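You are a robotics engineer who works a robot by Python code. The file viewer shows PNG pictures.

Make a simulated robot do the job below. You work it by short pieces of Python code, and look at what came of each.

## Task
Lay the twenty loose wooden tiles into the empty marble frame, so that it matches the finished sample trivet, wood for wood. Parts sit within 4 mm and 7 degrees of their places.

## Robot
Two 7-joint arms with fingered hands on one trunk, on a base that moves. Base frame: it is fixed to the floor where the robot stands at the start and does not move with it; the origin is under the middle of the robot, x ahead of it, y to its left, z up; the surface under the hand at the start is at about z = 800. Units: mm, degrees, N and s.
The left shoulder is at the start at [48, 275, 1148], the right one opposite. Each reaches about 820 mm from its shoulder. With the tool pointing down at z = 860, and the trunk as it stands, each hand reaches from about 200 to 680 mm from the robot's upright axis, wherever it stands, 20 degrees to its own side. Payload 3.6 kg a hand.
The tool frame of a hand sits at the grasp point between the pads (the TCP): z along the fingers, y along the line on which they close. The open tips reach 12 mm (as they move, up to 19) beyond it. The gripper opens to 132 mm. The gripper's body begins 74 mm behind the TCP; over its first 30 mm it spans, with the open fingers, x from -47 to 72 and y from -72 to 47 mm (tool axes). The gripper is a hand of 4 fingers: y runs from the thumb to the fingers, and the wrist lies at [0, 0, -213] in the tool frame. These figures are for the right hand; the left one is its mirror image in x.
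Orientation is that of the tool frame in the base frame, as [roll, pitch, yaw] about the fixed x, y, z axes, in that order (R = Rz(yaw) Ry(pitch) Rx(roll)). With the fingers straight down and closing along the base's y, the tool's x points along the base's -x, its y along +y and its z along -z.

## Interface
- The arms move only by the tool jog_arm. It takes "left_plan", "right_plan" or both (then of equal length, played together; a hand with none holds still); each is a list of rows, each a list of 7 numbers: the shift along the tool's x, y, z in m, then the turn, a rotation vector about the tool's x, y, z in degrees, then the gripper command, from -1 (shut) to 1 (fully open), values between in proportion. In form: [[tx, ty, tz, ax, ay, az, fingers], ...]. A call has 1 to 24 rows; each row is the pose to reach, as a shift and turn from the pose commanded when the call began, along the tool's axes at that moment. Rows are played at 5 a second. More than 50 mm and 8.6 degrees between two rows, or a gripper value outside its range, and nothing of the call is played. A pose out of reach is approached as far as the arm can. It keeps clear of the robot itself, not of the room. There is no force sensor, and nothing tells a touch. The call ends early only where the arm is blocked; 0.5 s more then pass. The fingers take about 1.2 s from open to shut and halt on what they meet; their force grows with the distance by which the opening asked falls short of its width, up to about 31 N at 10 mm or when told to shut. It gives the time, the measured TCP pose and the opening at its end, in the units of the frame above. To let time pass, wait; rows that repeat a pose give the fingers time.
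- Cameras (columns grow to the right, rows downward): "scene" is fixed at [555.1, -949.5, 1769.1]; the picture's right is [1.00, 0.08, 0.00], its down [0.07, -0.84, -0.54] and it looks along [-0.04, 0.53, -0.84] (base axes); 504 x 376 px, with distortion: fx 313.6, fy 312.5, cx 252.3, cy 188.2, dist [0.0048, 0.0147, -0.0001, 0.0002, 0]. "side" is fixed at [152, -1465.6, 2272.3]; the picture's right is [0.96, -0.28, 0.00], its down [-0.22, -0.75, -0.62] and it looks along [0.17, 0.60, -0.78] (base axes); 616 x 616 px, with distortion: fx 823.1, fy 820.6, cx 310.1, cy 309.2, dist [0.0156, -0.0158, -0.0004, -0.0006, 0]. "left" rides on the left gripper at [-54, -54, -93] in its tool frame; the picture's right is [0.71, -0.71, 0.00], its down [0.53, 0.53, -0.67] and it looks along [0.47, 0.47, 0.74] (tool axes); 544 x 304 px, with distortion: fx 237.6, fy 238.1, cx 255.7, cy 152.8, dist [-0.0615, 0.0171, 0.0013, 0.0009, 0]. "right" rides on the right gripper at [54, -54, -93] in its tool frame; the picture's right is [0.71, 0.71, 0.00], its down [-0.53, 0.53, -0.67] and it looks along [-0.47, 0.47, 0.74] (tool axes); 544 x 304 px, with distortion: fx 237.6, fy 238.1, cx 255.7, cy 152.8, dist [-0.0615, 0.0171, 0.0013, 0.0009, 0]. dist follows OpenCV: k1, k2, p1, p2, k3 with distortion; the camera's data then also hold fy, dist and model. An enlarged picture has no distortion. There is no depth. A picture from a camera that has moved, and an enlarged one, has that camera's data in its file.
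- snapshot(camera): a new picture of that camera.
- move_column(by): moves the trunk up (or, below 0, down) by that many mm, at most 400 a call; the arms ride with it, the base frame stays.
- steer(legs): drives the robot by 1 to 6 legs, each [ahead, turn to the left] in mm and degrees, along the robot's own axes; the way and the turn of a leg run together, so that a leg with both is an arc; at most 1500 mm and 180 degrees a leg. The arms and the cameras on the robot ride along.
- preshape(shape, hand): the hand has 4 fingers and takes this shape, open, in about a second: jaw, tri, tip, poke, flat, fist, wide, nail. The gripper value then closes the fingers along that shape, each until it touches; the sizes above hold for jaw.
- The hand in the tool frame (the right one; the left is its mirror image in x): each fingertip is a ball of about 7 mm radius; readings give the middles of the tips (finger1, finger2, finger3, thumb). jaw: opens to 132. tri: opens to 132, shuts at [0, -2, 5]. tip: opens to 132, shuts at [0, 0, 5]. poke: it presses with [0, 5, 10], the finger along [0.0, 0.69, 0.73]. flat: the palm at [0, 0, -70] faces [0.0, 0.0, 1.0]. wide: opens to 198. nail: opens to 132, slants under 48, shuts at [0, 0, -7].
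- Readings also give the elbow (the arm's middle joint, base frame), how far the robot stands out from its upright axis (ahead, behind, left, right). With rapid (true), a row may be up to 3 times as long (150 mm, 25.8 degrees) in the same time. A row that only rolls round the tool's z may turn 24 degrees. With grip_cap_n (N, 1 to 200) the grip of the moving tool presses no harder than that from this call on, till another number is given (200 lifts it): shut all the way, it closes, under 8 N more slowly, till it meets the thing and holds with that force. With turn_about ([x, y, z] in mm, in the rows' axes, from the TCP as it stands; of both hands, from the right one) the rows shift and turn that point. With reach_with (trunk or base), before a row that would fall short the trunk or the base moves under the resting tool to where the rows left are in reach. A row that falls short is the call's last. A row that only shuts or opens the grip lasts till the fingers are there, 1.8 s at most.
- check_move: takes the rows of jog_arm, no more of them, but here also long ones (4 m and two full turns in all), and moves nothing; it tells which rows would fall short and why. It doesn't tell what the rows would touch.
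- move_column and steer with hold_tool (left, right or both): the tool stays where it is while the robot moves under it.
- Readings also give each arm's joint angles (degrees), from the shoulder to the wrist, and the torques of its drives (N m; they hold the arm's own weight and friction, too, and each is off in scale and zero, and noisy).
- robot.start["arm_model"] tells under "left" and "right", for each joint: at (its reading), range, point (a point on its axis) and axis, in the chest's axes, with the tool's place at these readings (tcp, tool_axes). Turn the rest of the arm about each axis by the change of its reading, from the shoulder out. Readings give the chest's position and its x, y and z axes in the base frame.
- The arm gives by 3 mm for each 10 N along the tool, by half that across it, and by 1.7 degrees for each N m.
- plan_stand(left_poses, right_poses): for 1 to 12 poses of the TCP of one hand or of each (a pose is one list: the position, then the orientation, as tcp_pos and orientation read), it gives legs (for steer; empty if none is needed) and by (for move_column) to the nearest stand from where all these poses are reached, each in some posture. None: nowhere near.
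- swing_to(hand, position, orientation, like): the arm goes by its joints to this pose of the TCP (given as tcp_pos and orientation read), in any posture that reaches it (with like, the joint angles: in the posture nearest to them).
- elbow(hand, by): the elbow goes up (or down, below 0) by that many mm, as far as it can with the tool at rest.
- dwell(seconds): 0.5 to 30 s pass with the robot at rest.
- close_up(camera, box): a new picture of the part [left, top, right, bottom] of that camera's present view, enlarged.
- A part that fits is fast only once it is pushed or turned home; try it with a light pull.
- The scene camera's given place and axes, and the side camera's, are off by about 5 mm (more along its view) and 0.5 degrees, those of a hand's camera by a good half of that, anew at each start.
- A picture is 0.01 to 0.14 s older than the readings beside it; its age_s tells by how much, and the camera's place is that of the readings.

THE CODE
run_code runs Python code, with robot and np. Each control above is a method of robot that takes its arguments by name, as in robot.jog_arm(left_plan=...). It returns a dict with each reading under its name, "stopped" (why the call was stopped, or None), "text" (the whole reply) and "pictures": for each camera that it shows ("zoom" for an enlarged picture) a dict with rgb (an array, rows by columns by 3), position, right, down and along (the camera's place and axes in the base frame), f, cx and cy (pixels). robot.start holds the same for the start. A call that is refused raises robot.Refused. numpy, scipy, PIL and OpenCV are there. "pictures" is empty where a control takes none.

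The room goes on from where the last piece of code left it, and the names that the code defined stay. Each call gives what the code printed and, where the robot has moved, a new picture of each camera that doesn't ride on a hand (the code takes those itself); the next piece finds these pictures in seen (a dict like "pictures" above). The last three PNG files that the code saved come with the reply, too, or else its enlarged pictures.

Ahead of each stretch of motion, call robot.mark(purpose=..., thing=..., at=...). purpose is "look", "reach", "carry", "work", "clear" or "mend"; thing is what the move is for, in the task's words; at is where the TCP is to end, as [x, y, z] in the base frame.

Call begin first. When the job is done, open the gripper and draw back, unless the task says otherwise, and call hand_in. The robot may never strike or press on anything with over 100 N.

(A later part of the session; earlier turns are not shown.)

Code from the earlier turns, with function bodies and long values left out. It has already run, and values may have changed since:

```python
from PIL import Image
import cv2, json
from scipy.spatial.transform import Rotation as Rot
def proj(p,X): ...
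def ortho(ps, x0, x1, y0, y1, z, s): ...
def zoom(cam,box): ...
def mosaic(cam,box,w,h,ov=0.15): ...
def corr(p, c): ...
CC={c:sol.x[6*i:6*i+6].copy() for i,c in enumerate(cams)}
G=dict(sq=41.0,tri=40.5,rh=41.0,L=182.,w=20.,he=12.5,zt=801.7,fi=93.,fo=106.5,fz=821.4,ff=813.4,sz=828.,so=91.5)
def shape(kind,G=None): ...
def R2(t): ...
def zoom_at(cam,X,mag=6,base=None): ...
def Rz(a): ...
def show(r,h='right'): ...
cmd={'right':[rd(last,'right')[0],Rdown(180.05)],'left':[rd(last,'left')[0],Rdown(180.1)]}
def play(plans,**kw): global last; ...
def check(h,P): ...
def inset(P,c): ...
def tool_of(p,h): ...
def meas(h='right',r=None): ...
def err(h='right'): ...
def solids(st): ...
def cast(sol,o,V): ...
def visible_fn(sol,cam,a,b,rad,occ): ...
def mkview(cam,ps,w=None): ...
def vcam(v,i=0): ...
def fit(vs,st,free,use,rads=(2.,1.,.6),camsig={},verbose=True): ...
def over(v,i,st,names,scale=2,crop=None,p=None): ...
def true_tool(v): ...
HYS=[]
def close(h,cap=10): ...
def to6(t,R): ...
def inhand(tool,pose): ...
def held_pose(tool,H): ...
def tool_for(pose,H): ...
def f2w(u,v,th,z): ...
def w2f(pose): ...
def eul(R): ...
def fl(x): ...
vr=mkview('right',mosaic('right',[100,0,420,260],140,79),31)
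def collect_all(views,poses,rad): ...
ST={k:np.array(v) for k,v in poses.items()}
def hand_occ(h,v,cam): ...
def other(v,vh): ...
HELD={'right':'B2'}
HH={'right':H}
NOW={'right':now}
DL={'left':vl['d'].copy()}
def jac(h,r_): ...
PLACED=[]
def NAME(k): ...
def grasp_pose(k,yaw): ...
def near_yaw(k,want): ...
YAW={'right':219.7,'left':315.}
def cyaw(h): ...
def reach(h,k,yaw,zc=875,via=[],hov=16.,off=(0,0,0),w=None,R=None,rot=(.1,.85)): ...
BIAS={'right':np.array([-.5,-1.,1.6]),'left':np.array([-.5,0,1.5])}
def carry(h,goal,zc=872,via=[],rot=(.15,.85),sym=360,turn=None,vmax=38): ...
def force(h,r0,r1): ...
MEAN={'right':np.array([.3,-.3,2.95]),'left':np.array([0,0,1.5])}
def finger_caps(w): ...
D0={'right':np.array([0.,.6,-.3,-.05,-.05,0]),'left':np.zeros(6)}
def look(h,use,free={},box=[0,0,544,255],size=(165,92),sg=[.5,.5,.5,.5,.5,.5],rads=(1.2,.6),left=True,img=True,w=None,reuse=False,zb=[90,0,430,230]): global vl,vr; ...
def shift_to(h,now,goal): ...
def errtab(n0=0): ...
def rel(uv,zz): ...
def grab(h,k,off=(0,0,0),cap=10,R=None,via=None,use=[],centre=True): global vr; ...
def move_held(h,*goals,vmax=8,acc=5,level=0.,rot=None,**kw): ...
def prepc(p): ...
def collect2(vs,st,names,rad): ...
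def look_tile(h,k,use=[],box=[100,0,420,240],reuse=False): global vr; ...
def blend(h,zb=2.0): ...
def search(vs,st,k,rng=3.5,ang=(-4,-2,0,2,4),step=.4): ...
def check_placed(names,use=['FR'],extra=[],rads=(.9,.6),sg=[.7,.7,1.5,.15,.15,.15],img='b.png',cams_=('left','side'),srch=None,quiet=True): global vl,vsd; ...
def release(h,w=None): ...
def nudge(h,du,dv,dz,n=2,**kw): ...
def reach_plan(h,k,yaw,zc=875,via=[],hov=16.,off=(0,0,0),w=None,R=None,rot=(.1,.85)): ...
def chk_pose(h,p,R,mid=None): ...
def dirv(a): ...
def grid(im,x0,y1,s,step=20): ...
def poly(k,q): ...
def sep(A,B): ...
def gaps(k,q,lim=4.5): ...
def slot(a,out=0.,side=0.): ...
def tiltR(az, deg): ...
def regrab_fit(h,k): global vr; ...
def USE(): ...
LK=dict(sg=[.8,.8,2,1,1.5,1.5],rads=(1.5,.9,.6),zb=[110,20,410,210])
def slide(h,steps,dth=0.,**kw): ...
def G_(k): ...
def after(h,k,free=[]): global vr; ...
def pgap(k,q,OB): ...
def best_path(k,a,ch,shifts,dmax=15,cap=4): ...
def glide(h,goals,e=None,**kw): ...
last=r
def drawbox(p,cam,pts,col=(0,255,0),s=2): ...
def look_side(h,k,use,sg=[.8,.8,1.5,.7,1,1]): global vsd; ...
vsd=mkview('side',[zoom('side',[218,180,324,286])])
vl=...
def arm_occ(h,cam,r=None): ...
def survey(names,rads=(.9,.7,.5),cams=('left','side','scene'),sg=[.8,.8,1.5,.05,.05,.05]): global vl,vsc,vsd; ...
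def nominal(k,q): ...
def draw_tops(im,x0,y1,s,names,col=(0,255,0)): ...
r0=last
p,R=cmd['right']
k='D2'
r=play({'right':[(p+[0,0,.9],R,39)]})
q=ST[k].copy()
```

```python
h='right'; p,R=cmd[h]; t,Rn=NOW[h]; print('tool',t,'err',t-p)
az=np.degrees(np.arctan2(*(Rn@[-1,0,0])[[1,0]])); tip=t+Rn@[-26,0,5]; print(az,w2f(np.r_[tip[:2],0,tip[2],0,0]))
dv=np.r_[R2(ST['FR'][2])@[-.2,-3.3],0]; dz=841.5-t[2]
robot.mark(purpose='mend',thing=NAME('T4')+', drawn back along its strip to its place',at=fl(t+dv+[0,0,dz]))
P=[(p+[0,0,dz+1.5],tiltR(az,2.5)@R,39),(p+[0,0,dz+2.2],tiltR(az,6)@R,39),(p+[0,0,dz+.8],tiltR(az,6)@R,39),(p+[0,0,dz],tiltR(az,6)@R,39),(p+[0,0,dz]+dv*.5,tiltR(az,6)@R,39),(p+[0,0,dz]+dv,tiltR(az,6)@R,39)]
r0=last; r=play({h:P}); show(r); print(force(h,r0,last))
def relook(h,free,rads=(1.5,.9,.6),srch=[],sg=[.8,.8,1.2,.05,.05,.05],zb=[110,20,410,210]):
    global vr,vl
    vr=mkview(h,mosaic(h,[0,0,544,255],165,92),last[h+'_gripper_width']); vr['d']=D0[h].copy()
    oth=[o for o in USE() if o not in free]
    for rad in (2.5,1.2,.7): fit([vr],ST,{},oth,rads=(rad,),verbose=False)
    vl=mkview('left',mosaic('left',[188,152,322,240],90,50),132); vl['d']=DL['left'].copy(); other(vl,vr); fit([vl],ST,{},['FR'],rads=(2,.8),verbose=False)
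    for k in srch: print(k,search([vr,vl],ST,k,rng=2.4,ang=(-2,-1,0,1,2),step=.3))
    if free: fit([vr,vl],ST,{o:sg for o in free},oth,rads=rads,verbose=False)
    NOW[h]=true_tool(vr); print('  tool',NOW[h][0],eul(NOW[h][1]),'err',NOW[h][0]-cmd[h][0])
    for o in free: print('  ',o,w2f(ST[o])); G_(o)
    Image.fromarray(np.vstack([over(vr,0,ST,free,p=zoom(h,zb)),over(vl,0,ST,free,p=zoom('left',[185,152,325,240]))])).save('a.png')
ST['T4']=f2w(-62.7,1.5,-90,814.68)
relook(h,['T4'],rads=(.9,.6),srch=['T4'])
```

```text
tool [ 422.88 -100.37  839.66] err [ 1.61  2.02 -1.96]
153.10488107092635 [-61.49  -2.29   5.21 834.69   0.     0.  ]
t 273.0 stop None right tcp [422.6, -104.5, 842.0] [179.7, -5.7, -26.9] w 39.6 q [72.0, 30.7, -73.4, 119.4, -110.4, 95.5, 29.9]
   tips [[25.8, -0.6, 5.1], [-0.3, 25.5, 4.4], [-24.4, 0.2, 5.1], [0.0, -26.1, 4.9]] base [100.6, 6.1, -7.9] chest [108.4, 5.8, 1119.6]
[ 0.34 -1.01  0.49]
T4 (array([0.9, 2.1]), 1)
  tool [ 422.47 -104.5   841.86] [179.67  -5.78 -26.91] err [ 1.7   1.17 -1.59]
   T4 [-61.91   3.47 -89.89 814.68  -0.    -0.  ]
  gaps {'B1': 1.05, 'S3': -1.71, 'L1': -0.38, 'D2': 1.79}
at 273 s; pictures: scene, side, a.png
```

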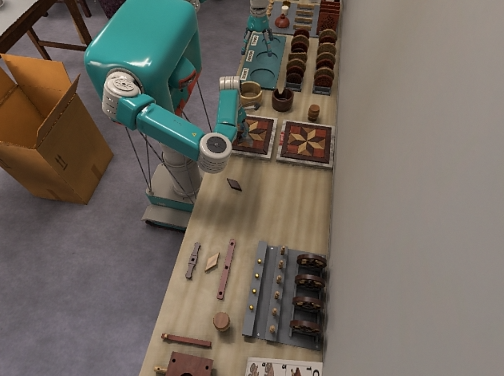

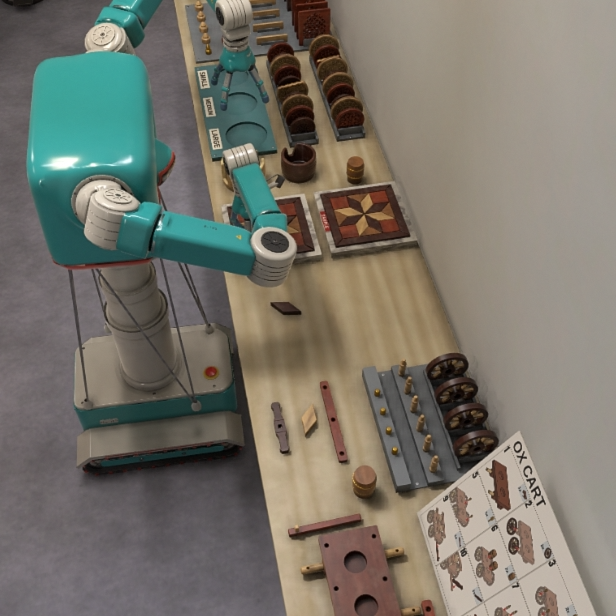

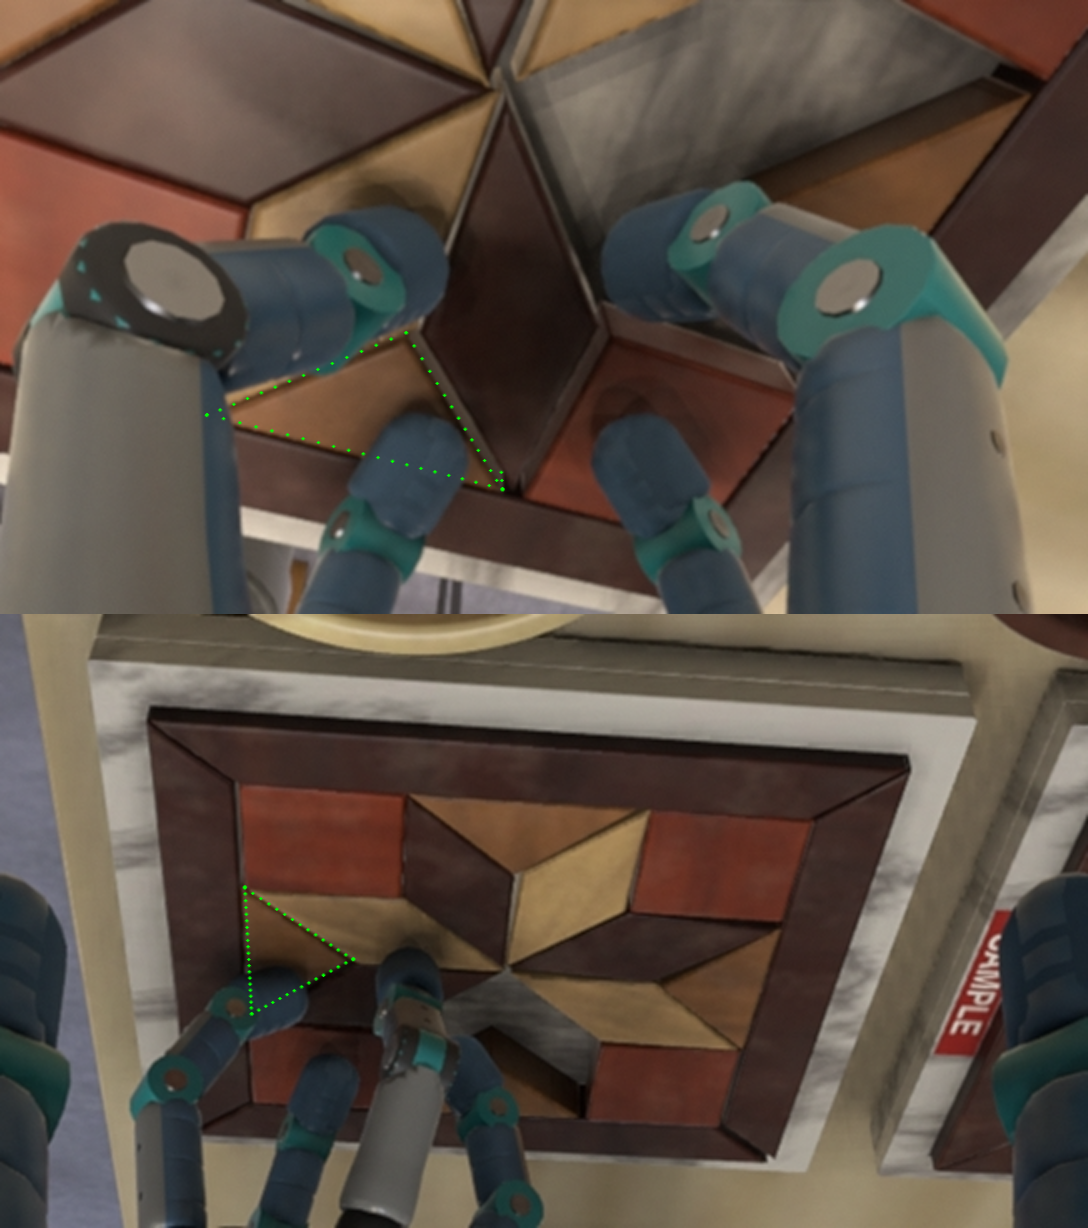

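```python
ST['T4']=f2w(-62.6,3.85,-90,814.68)
p,R=cmd[h]; r0=last; t0=NOW[h][0]
r=play({h:[(p+[0,0,-.3],tiltR(az,1)@R,39),(p+[0,0,-.7],tiltR(az,2)@R,39)]}); show(r); print(force(h,r0,last), np.array(last['right_joint torques'])-r0['right_joint torques'])
relook(h,[],zb=[170,90,300,190])
t,Rn=NOW[h]; print('tip3',t+Rn@[-25.5,0,5],'side',t+Rn@[0,25.5,5],t+Rn@[0,-25.5,5])
```

```text
t 274.0 stop None right tcp [422.2, -104.0, 842.5] [179.8, -7.9, -27.0] w 39.8 q [72.5, 30.2, -74.3, 120.4, -112.1, 96.4, 31.6]
   tips [[25.8, -0.6, 5.1], [-0.3, 25.5, 4.4], [-24.4, 0.2, 5.1], [0.0, -26.1, 4.9]] base [100.6, 6.1, -7.9] chest [108.2, 5.7, 1119.6]
[ 1.93  1.76 -2.85] [-0.25 -0.21 -0.3  -0.46 -0.38 -0.39  0.09]
  tool [ 421.95 -104.16  842.41] [179.73  -7.9  -26.86] err [ 1.18  1.51 -0.35]
tip3 [400.02 -93.08 833.95] side [ 411.02 -127.23  837.58] [434.09 -81.75 837.34]
at 274 s; pictures: scene, side, a.png
```

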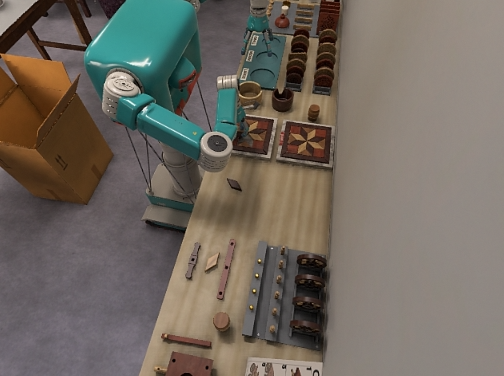

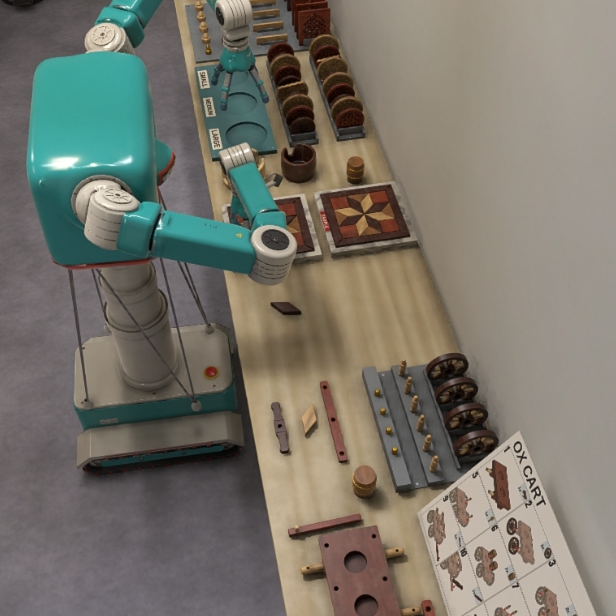

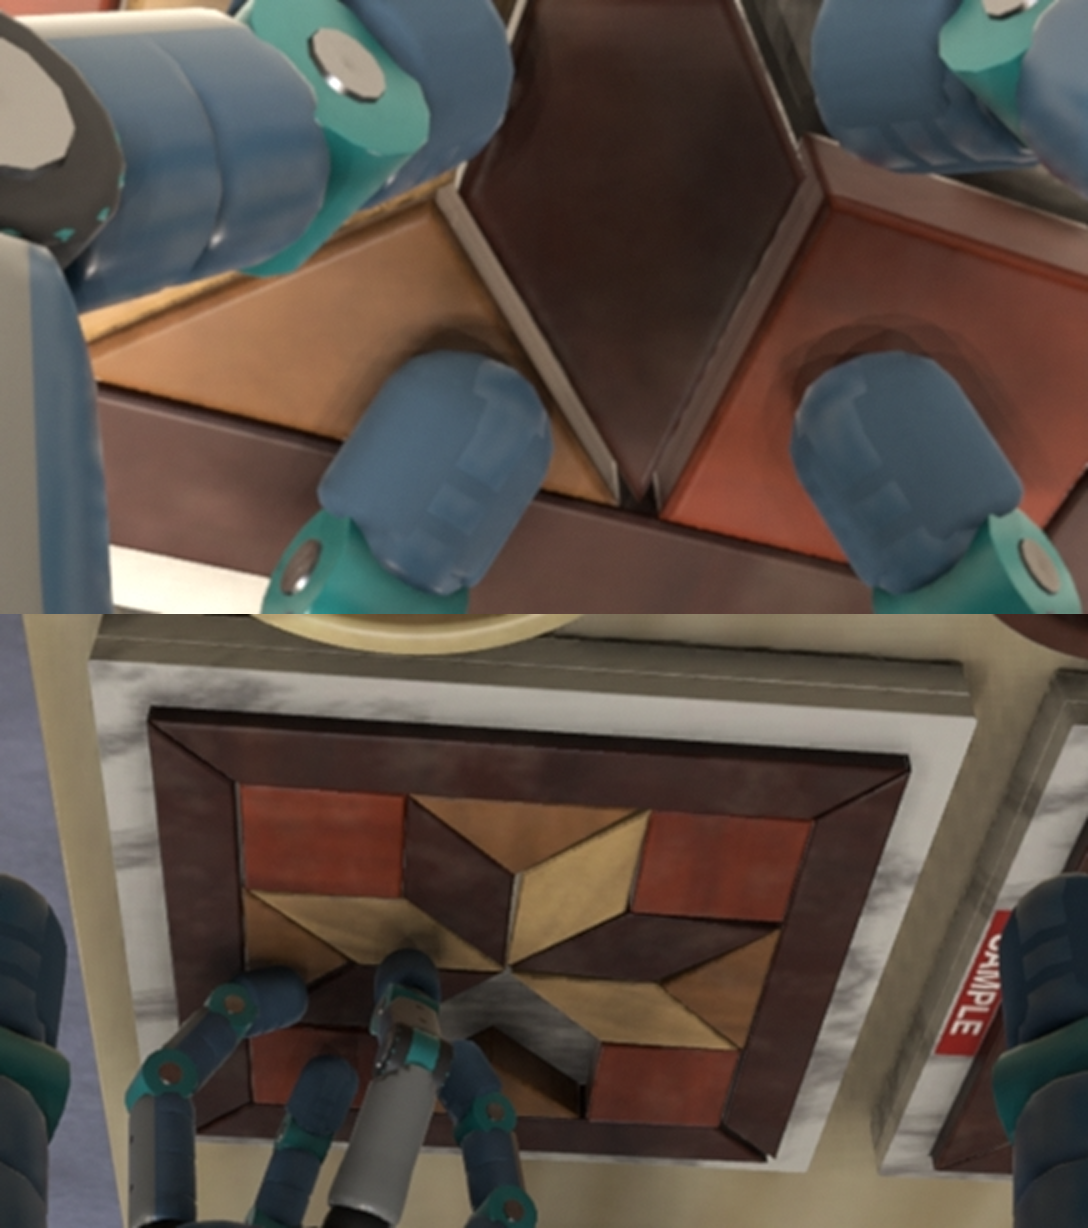

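```python
p,R=cmd[h]; r0=last; t0=NOW[h][0]
dv=np.r_[R2(ST['FR'][2])@[0.1,-3.2],0]
r=play({h:[(p+dv*f,R,39) for f in(.33,.67,1)]}); show(r); print(force(h,r0,last))
ST['T4']=f2w(-62.6,1.2,-90,814.68)
relook(h,['T4'],rads=(1.2,.9,.6),zb=[170,90,300,190]); print('moved',NOW[h][0]-t0)
```

```text
t 275.0 stop None right tcp [421.3, -107.1, 842.0] [-179.9, -7.8, -27.0] w 39.8 q [72.3, 30.7, -74.2, 120.9, -112.3, 96.3, 31.6]
   tips [[25.8, -0.6, 5.1], [-0.3, 25.5, 4.4], [-26.4, -0.6, 5.1], [0.0, -26.1, 4.9]] base [100.6, 6.1, -7.9] chest [108.4, 5.9, 1119.6]
[-2.1  -3.03 -0.24]
  tool [ 421.85 -106.34  842.52] [180.    -7.94 -27.01] err [ 1.27  2.53 -0.24]
   T4 [-62.83   1.8  -90.42 814.67  -0.    -0.  ]
  gaps {'B1': -0.13, 'S1': 3.81, 'S3': -0.13, 'L1': 1.21, 'D2': 1.35}
moved [-0.1  -2.18  0.11]
at 275 s; pictures: scene, side, a.png
```

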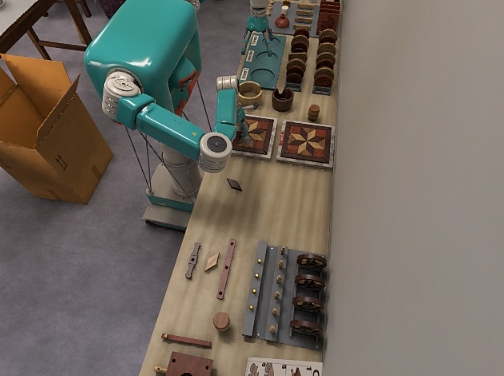

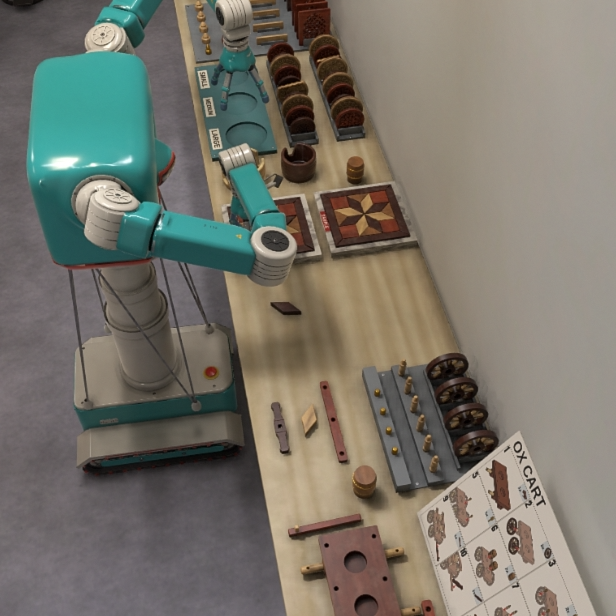

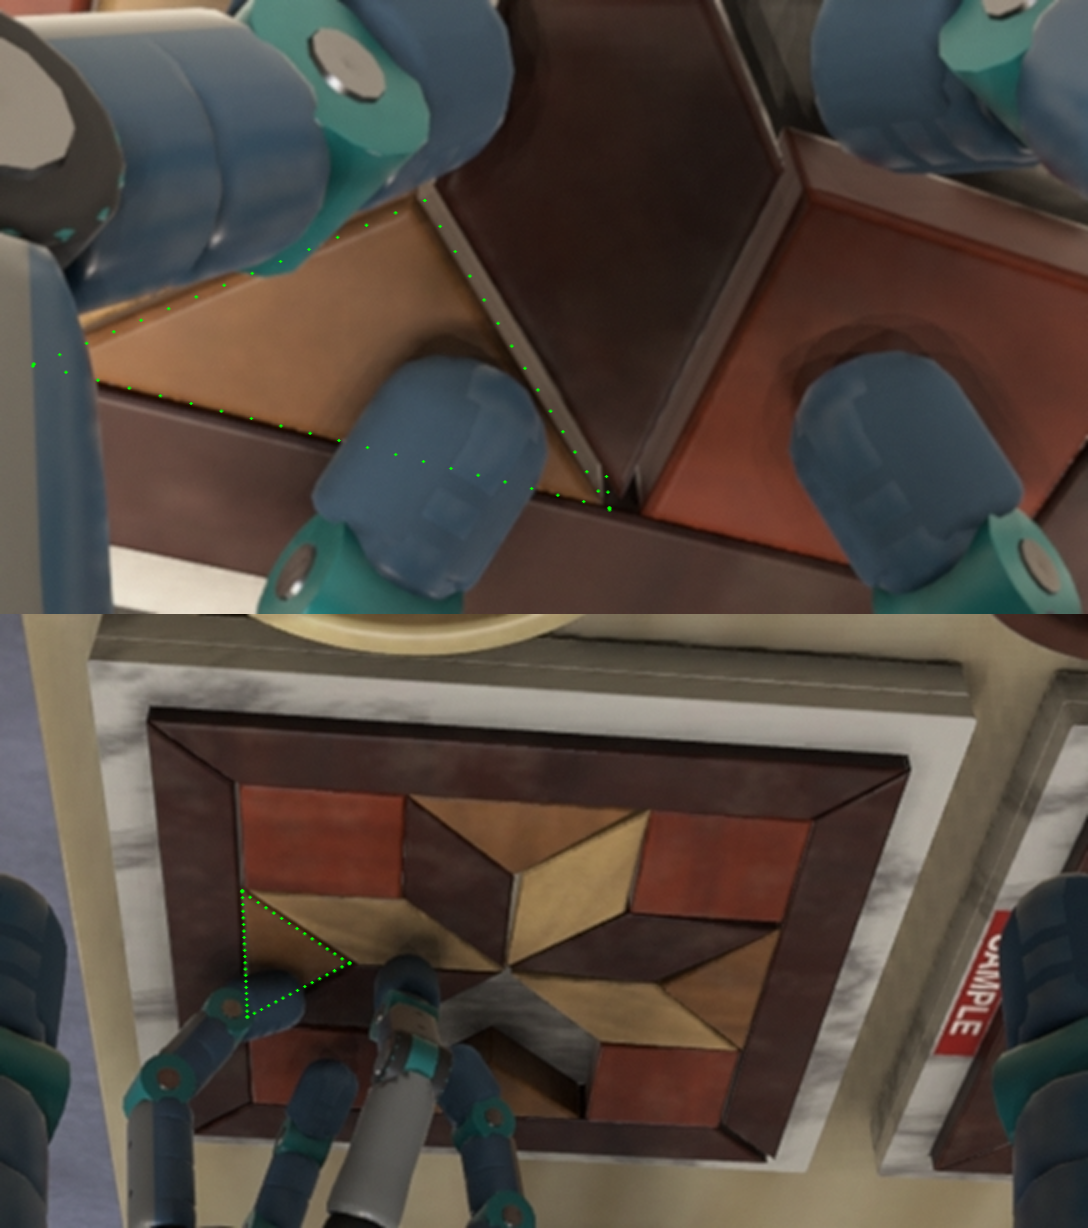

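```python
def fortho(v,u0,u1,v0,v1,s,z=828.2):
    """top view in frame axes: right=+u, up=+v"""
    ps=[vcam(v,i) for i in range(len(v['ps']))]
    us=u0+(np.arange(int((u1-u0)*s))+.5)/s; vs_=v1-(np.arange(int((v1-v0)*s))+.5)/s
    U,V=np.meshgrid(us,vs_); XY=np.stack([U,V],-1)@R2(ST['FR'][2]).T+ST['FR'][:2]; P=np.dstack([XY,np.full_like(U,z)])
    out=np.zeros(U.shape+(3,),np.float32); W=np.zeros(U.shape,np.float32)
    for p in ps:
        uv=proj(p,P).astype(np.float32); h_,w_=p['rgb'].shape[:2]
        m=np.clip(np.minimum(np.minimum(uv[...,0],w_-1-uv[...,0]),np.minimum(uv[...,1],h_-1-uv[...,1])),0,30)*(((P-p['position'])@np.array(p['along']))>1)
        out+=cv2.remap(p['rgb'],uv[...,0],uv[...,1],cv2.INTER_CUBIC)*m[...,None]; W+=m
    im=out/np.maximum(W,1e-6)[...,None]
    return (255*(im/200).clip(0,1)**.75).astype(np.uint8)
def fdraw(im,u0,v1,s,qs,ins=.8,col=(0,255,0),step=2.5,ticks=10):
    im=im.copy(); h_,w_=im.shape[:2]
    for k,q in qs.items():
        P=inset(shape(k[0]),ins)[0]@R2(q[2]).T+np.array(q[:2])
        for a,b in zip(P,np.roll(P,-1,0)):
            for t in np.linspace(0,1,max(2,int(np.linalg.norm(b-a)/step))):
                u=a+(b-a)*t; cv2.circle(im,(int(round(((u[0]-u0)*s-.5)*16)),int(round(((v1-u[1])*s-.5)*16))),14,col,-1,cv2.LINE_AA,4)
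    for u in np.arange(np.ceil(u0/ticks)*ticks,u0+w_/s,ticks): c=int((u-u0)*s); cv2.line(im,(c,0),(c,6),(255,255,0),1); cv2.putText(im,str(int(u)),(c-10,18),0,.35,(255,255,0),1)
    for v in np.arange(np.floor(v1/ticks)*ticks,v1-h_/s,-ticks): c=int((v1-v)*s); cv2.line(im,(0,c),(6,c),(255,255,0),1); cv2.putText(im,str(int(v)),(8,c+4),0,.35,(255,255,0),1)
    return im
qs={k:w2f(ST[k]) for k in ['D2','L1','S1','S3','B1']}; qs['T4']=np.array([-62.6,3.3,-90])
Image.fromarray(np.hstack([fdraw(fortho(v,-80,-25,-40,45,10),-80,45,10,qs) for v in(vr,vl)])).save('a.png')
```

```text
at 275 s; pictures: a.png
```

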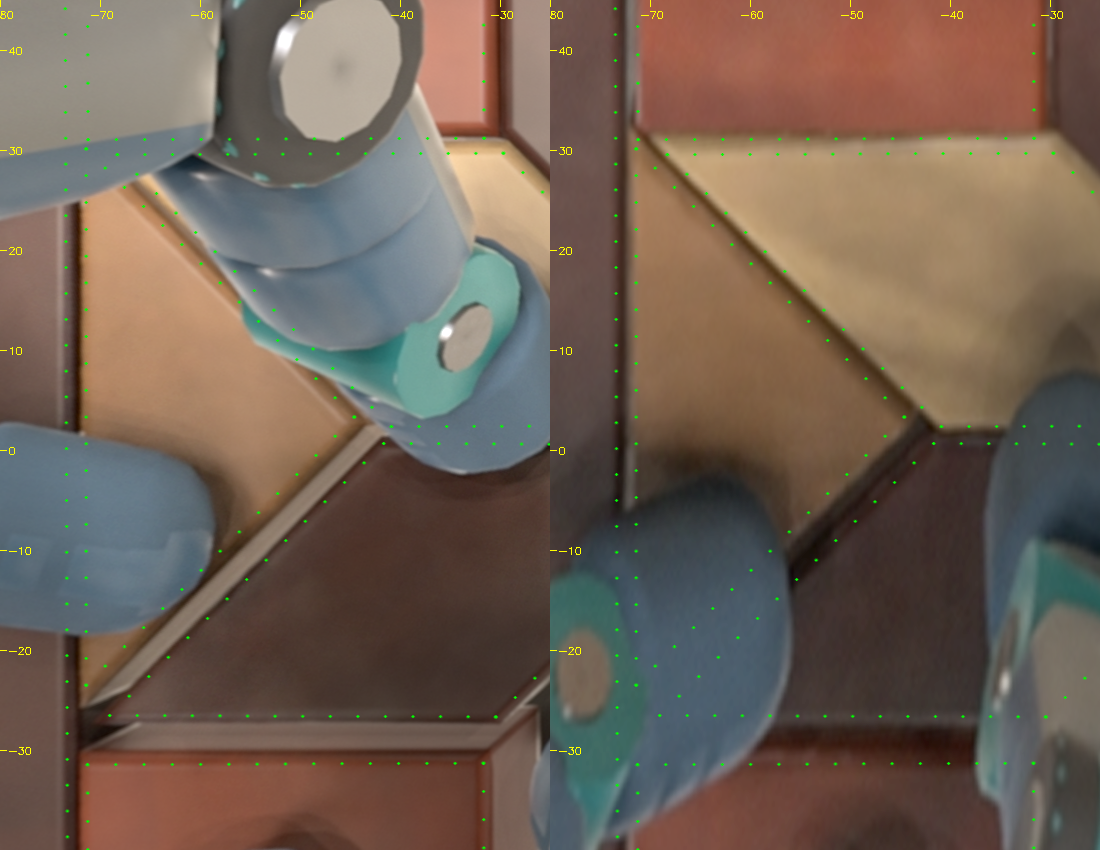

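```python
p,R=cmd[h]; r0=last; t0=NOW[h][0]
dv=np.r_[R2(ST['FR'][2])@[0.2,-3.0],0]
r=play({h:[(p+dv*f+[0,0,-.6],R,39) for f in(.2,.6,1)]}); show(r); print(force(h,r0,last))
relook(h,[],zb=[170,90,300,190]); print('moved',NOW[h][0]-t0)
qs['T4']=np.array([-62.6,1.0,-90])
Image.fromarray(np.hstack([fdraw(fortho(v,-80,-25,-40,45,10),-80,45,10,qs) for v in(vr,vl)])).save('a.png')
```

```text
t 276.0 stop None right tcp [420.6, -109.1, 843.2] [-179.9, -7.7, -27.0] w 39.6 q [72.1, 31.3, -74.2, 121.2, -112.3, 96.1, 31.3]
   tips [[25.8, -0.6, 5.1], [-0.3, 25.5, 4.4], [-24.8, -1.2, 5.9], [0.0, -26.1, 4.9]] base [100.6, 6.1, -7.9] chest [108.2, 5.7, 1119.6]
[ 0.26  0.58 -1.66]
  tool [ 422.   -109.75  842.32] [-179.96   -7.85  -27.02] err [1.5  2.12 0.17]
moved [ 0.15 -3.42 -0.2 ]
at 276 s; pictures: scene, side, a.png
```

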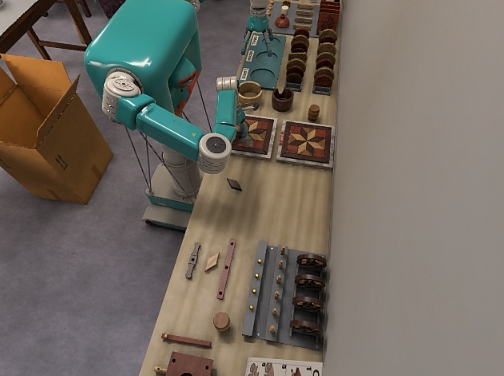

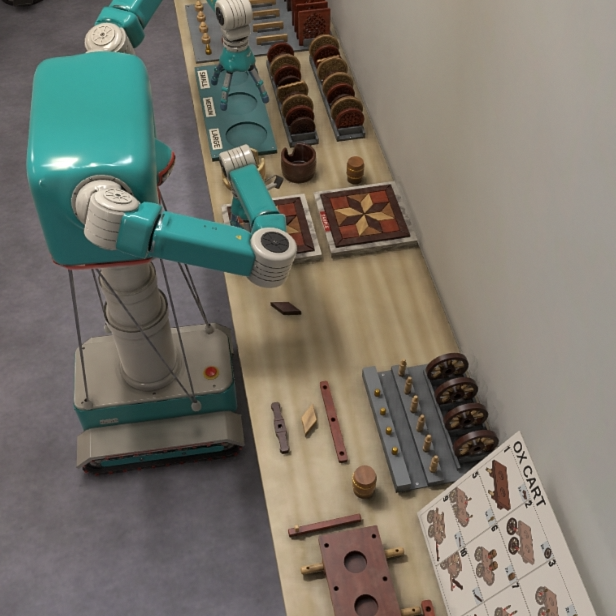

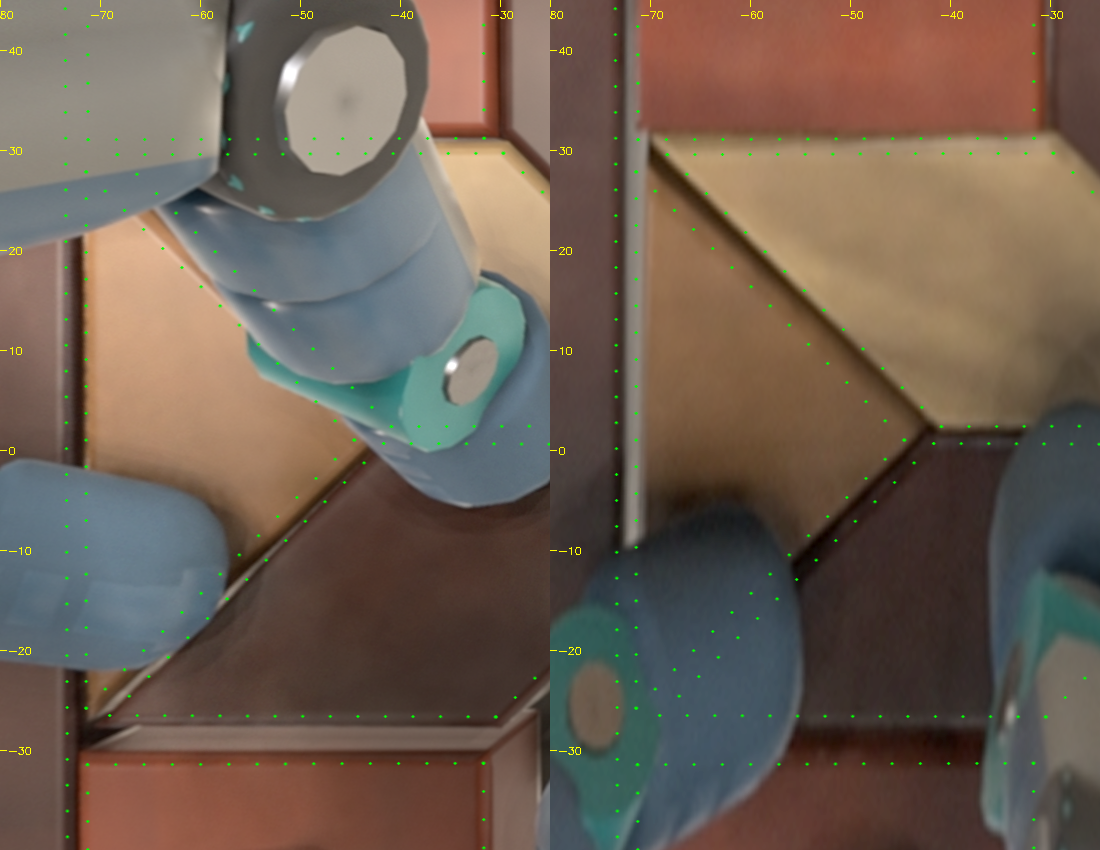

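```python
ST['T4']=f2w(-61.8,1.8,-90.5,814.68)
gL3,_=grasp_pose('L3',376.6)
def ring(im,x0,y1,s,c,yaw):
    im=im.copy()
    for a in range(4):
        for rr,rad,col in((29.5,7.5,(0,255,0)),(40.5,9,(255,0,255))):
            q=c+dirv(yaw+90*a)*rr; cv2.circle(im,(int((q[0]-x0)*s),int((y1-q[1])*s)),int(rad*s),col,1)
    return im
ps=[corr(p,CC['side']) for p in mosaic('side',[255,370,360,475],103,103)]
ps2=[corr(p,CC['scene']) for p in mosaic('scene',[175,230,259,293],84,63)]
Image.fromarray(np.hstack([ring(grid(ortho(P_,310,490,-720,-540,802,3.5),310,-540,3.5),310,-540,3.5,gL3,376.6) for P_ in(ps,ps2)])).save('a.png')
```

```text
at 276 s; pictures: a.png
```

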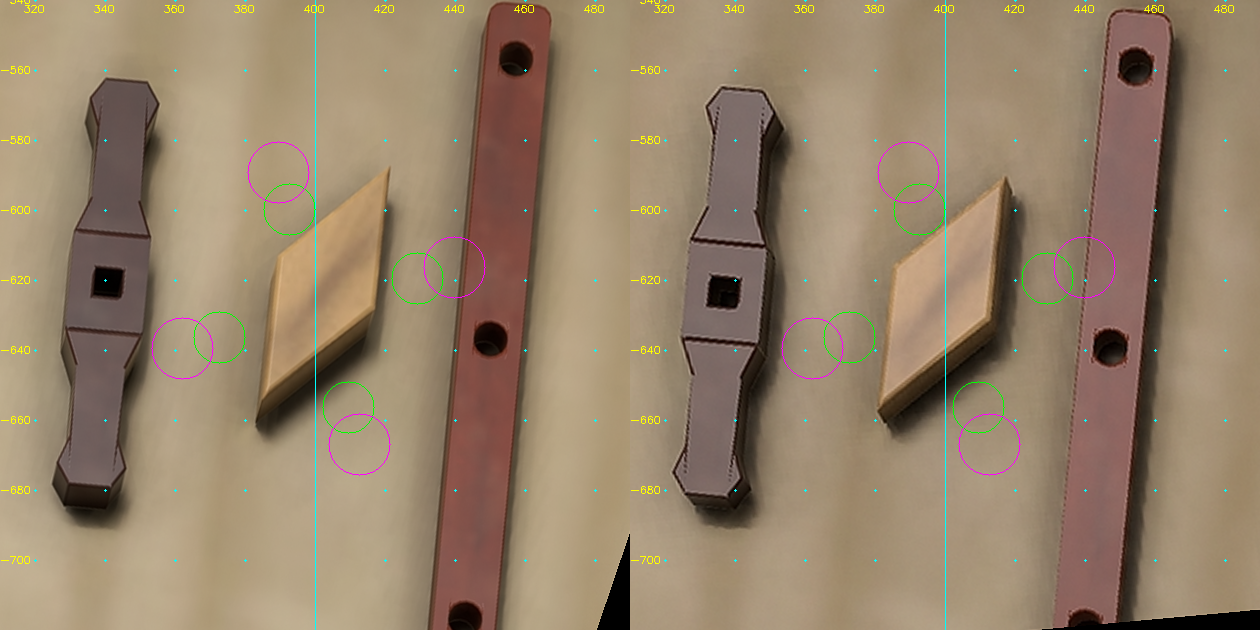

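```python
y3=near_yaw('L3',376.6); BIAS['right']=np.array([1.4,1.0,-.6])
P=reach_plan('right','L3',y3,zc=866,hov=19,w=43); t=check('right',P); print(y3,len(P),t)
if t.startswith('every'):
    r=reach('right','L3',y3,zc=866,hov=19,w=43)
    look_tile('right','L3',use=[])
    RH=['L2','D3','L4','D4','L1','D2']
    vs=survey(['T2','S1','S4','L4','D2','T4'],rads=(.7,.5))
    qs={k:w2f(ST[k]) for k in PLACED}
    Image.fromarray(fdraw(fortho(vl,-80,80,-80,80,7),-80,80,7,qs)).save('b.png'); Image.fromarray(fdraw(fortho(vsd,-80,80,-80,80,7),-80,80,7,qs)).save('c.png')
```

```text
376.55392920975953 19 every row is in reach
right fingertips at the last pose, as now bent (base frame): [[422.0, -621.0, 832.0], [404.0, -653.0, 832.0], [373.0, -635.0, 832.0], [390.0, -603.0, 832.0]]
19 rows
t 280.1 stop None right tcp [396.5, -628.3, 835.3] [179.6, -0.2, 16.0] w 42.7 q [48.7, 97.1, -70.0, 91.5, -79.9, 64.5, -108.5]
   tips [[27.0, -0.2, 4.8], [0.4, 28.3, 5.0], [-27.2, 0.3, 4.8], [-0.1, -28.3, 3.9]] base [100.6, 6.1, -7.9] chest [108.4, 5.6, 1119.1]
  L3 [ 402.   -628.56   61.2 ] moved [ 0.95 -0.45 -0.36] sd [0.4  0.42 0.23]
  edges {'ri:L3': (51, 0.03)}
   right d [-0.59  0.04  0.01 -0.   -0.04 -0.01]
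  tool [ 396.21 -627.59  835.74] [179.61  -0.04  15.99] err [-3.44  1.52 -1.46]
left [ 1.84  0.29 -0.19 -0.03  0.1   0.05]
side [-0.03  0.1  -0.23  0.   -0.   -0.01]
scene [ 0.03  0.11 -0.39  0.    0.   -0.01]
   T2 [ -1.21 -62.17   0.67] off 1.3 mm 0.7 deg {'B4': 0.13, 'S1': 0.95, 'S4': 1.92}
   S1 [-51.49 -51.2    0.31] off 0.9 mm 0.3 deg {'B1': 0.28, 'B4': 0.09, 'T2': 0.95, 'D2': 2.94}
   S4 [ 50.33 -51.17  89.55] off 0.6 mm -0.5 deg {'B2': 1.55, 'B4': 0.81, 'T1': 0.41, 'T2': 1.92, 'L4': 0.51}
   L4 [ 35.66 -14.9  -23.94] off 0.2 mm -1.4 deg {'B2': 2.47, 'S4': 0.51, 'T1': 0.07, 'D3': 1.24, 'D4': 2.19, 'L1': 1.28, 'D2': 2.31}
   D2 [-35.03 -12.78  23.36] off 2.2 mm 0.9 deg {'B1': 2.79, 'S1': 2.94, 'T4': 1.28, 'L2': 1.15, 'D3': 2.11, 'L4': 2.31, 'D4': -0.45, 'L1': -0.49}
   T4 [-62.17   1.85 -90.8 ] off 1.9 mm -0.8 deg {'B1': 0.34, 'S3': -0.5, 'L1': 0.54, 'D2': 1.28}
at 280 s; pictures: scene, side, a.png, b.png, c.png
```

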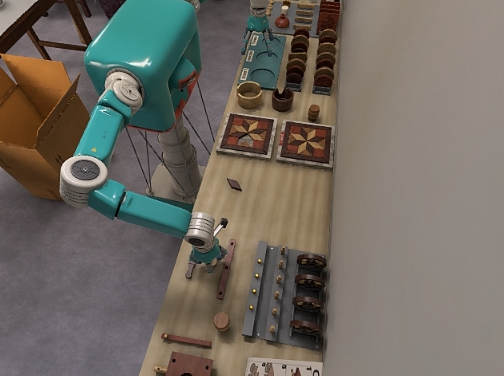

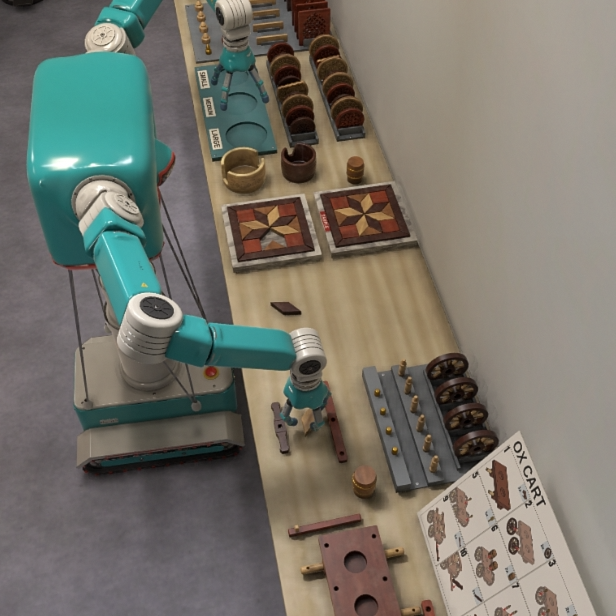

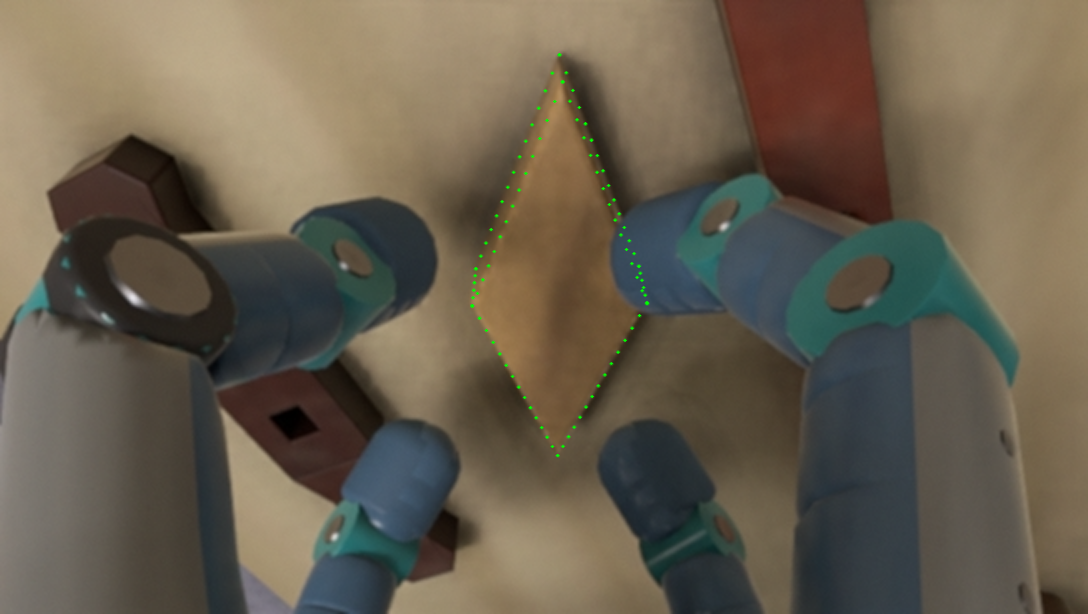

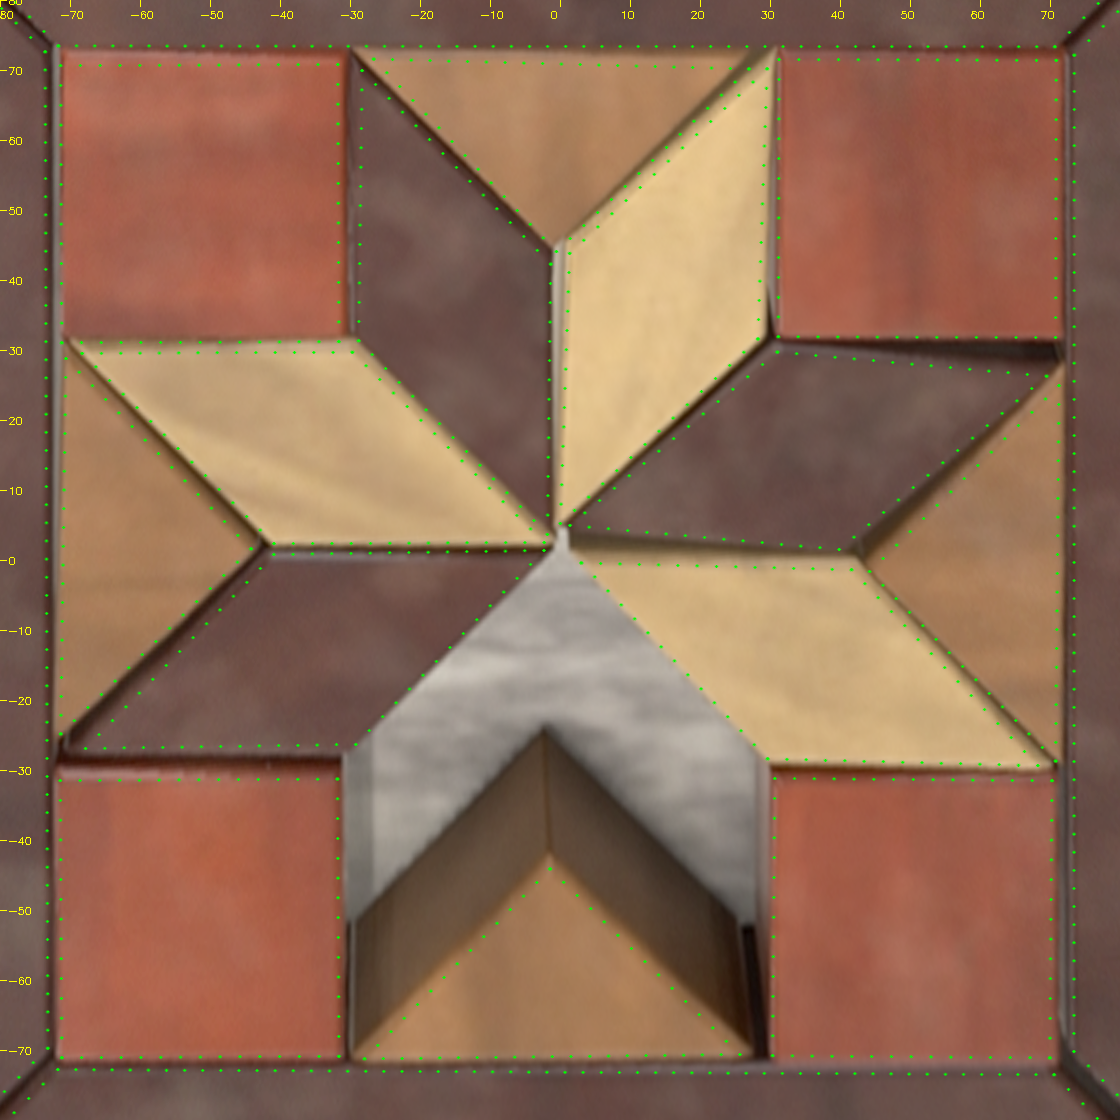

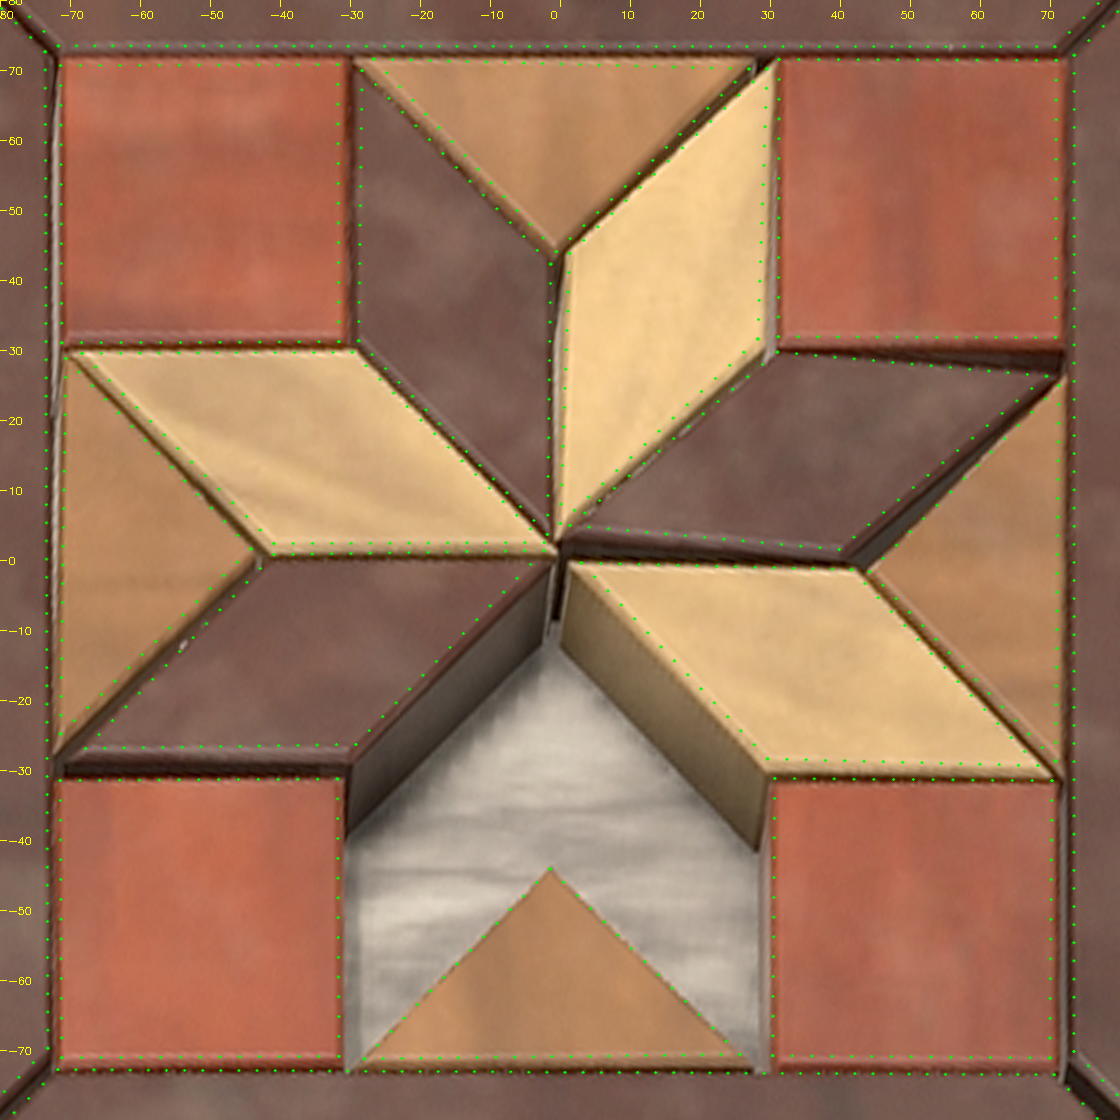

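```python
pi_=np.array([505.5,-331.2,0]); c=cmd['right']
cmd['right']=[Rz(-.42)@(c[0]-pi_)+pi_+[.1,.6,-.8],Rz(-.42)@c[1]]; YAW['right']-=.42; HYS.clear()
BIAS['right']=np.array([0.,0,0]); MEAN['right']=np.array([-.6,0,0.])
print('err',NOW['right'][0]-cmd['right'][0],Rot.from_matrix(NOW['right'][1]@cmd['right'][1].T).as_rotvec(degrees=True))
blend('right',-.3); print(NOW['right'][0]); grab('right','L3',off=(0,0,.9),cap=5,via=[np.array([0,0,11.])]); regrab_fit('right','L3')
print('err',NOW['right'][0]-cmd['right'][0])
ST['D2']=f2w(-35.5,-13.1,22.8,814.68); ST['S4']=f2w(50.35,-51.8,89.7,814.68)
QP=best_path('L3',247.5,225,[0,2,4,6,8],dmax=4)
```

```text
err [-1.36  0.13 -0.66] [-0.36 -0.15 -0.15]
[ 396.21 -627.59  835.98]
5 rows; at grasp [ 1.36  0.33 -0.18]
t 282.8 stop None right tcp [402.5, -628.4, 818.7] [179.7, -0.1, 16.5] w 30.3 q [48.0, 94.5, -70.4, 89.0, -80.8, 63.6, -109.2]
   tips [[21.1, -0.3, 5.0], [0.0, 21.7, 5.4], [-20.4, 0.5, 4.5], [-0.5, -21.1, 4.6]] base [100.6, 6.1, -7.9] chest [108.4, 5.6, 1119.1]
  L3 [ 403.2  -628.6    62.51  802.01   -0.01    0.02] moved [ 0.01  0.38  1.31  0.01 -0.01  0.02] sd [0.46 0.52 0.22 0.1  0.19 0.2 ]
  edges {'ri:L3': (44, 0.08)}
   right d [ 0.03 -0.05  0.16  0.    0.    0.  ]
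  H [-0.12 -0.27 16.15] tool [ 403.37 -628.74  818.16]
(array([-0.6, -0.3]), 0)
  L3 [ 403.07 -628.61   62.52  802.01   -0.01    0.02] moved [ 0.47  0.3   0.01  0.01 -0.01  0.02] sd [0.46 0.52 0.22 0.1  0.19 0.2 ]
  edges {'ri:L3': (43, 0.09)}
   right d [-0.06 -0.02  0.17  0.   -0.    0.  ]
  H [-0.15 -0.26 16.16] tool [ 403.27 -628.72  818.17]
err [ 0.21 -0.08 -0.75]
0 lat -0.90 [-15.87 -36.13 247.82] gap 0.65
2 lat -1.22 [-14.68 -34.5  247.79] gap 0.95
4 lat -1.04 [-13.14 -33.2  248.63] gap 0.49
6 lat -1.11 [-11.77 -31.75 249.86] gap -0.22
8 lat -0.92 [-10.23 -30.46 251.1 ] gap -1.16
at 283 s; pictures: scene, side, b.png
```

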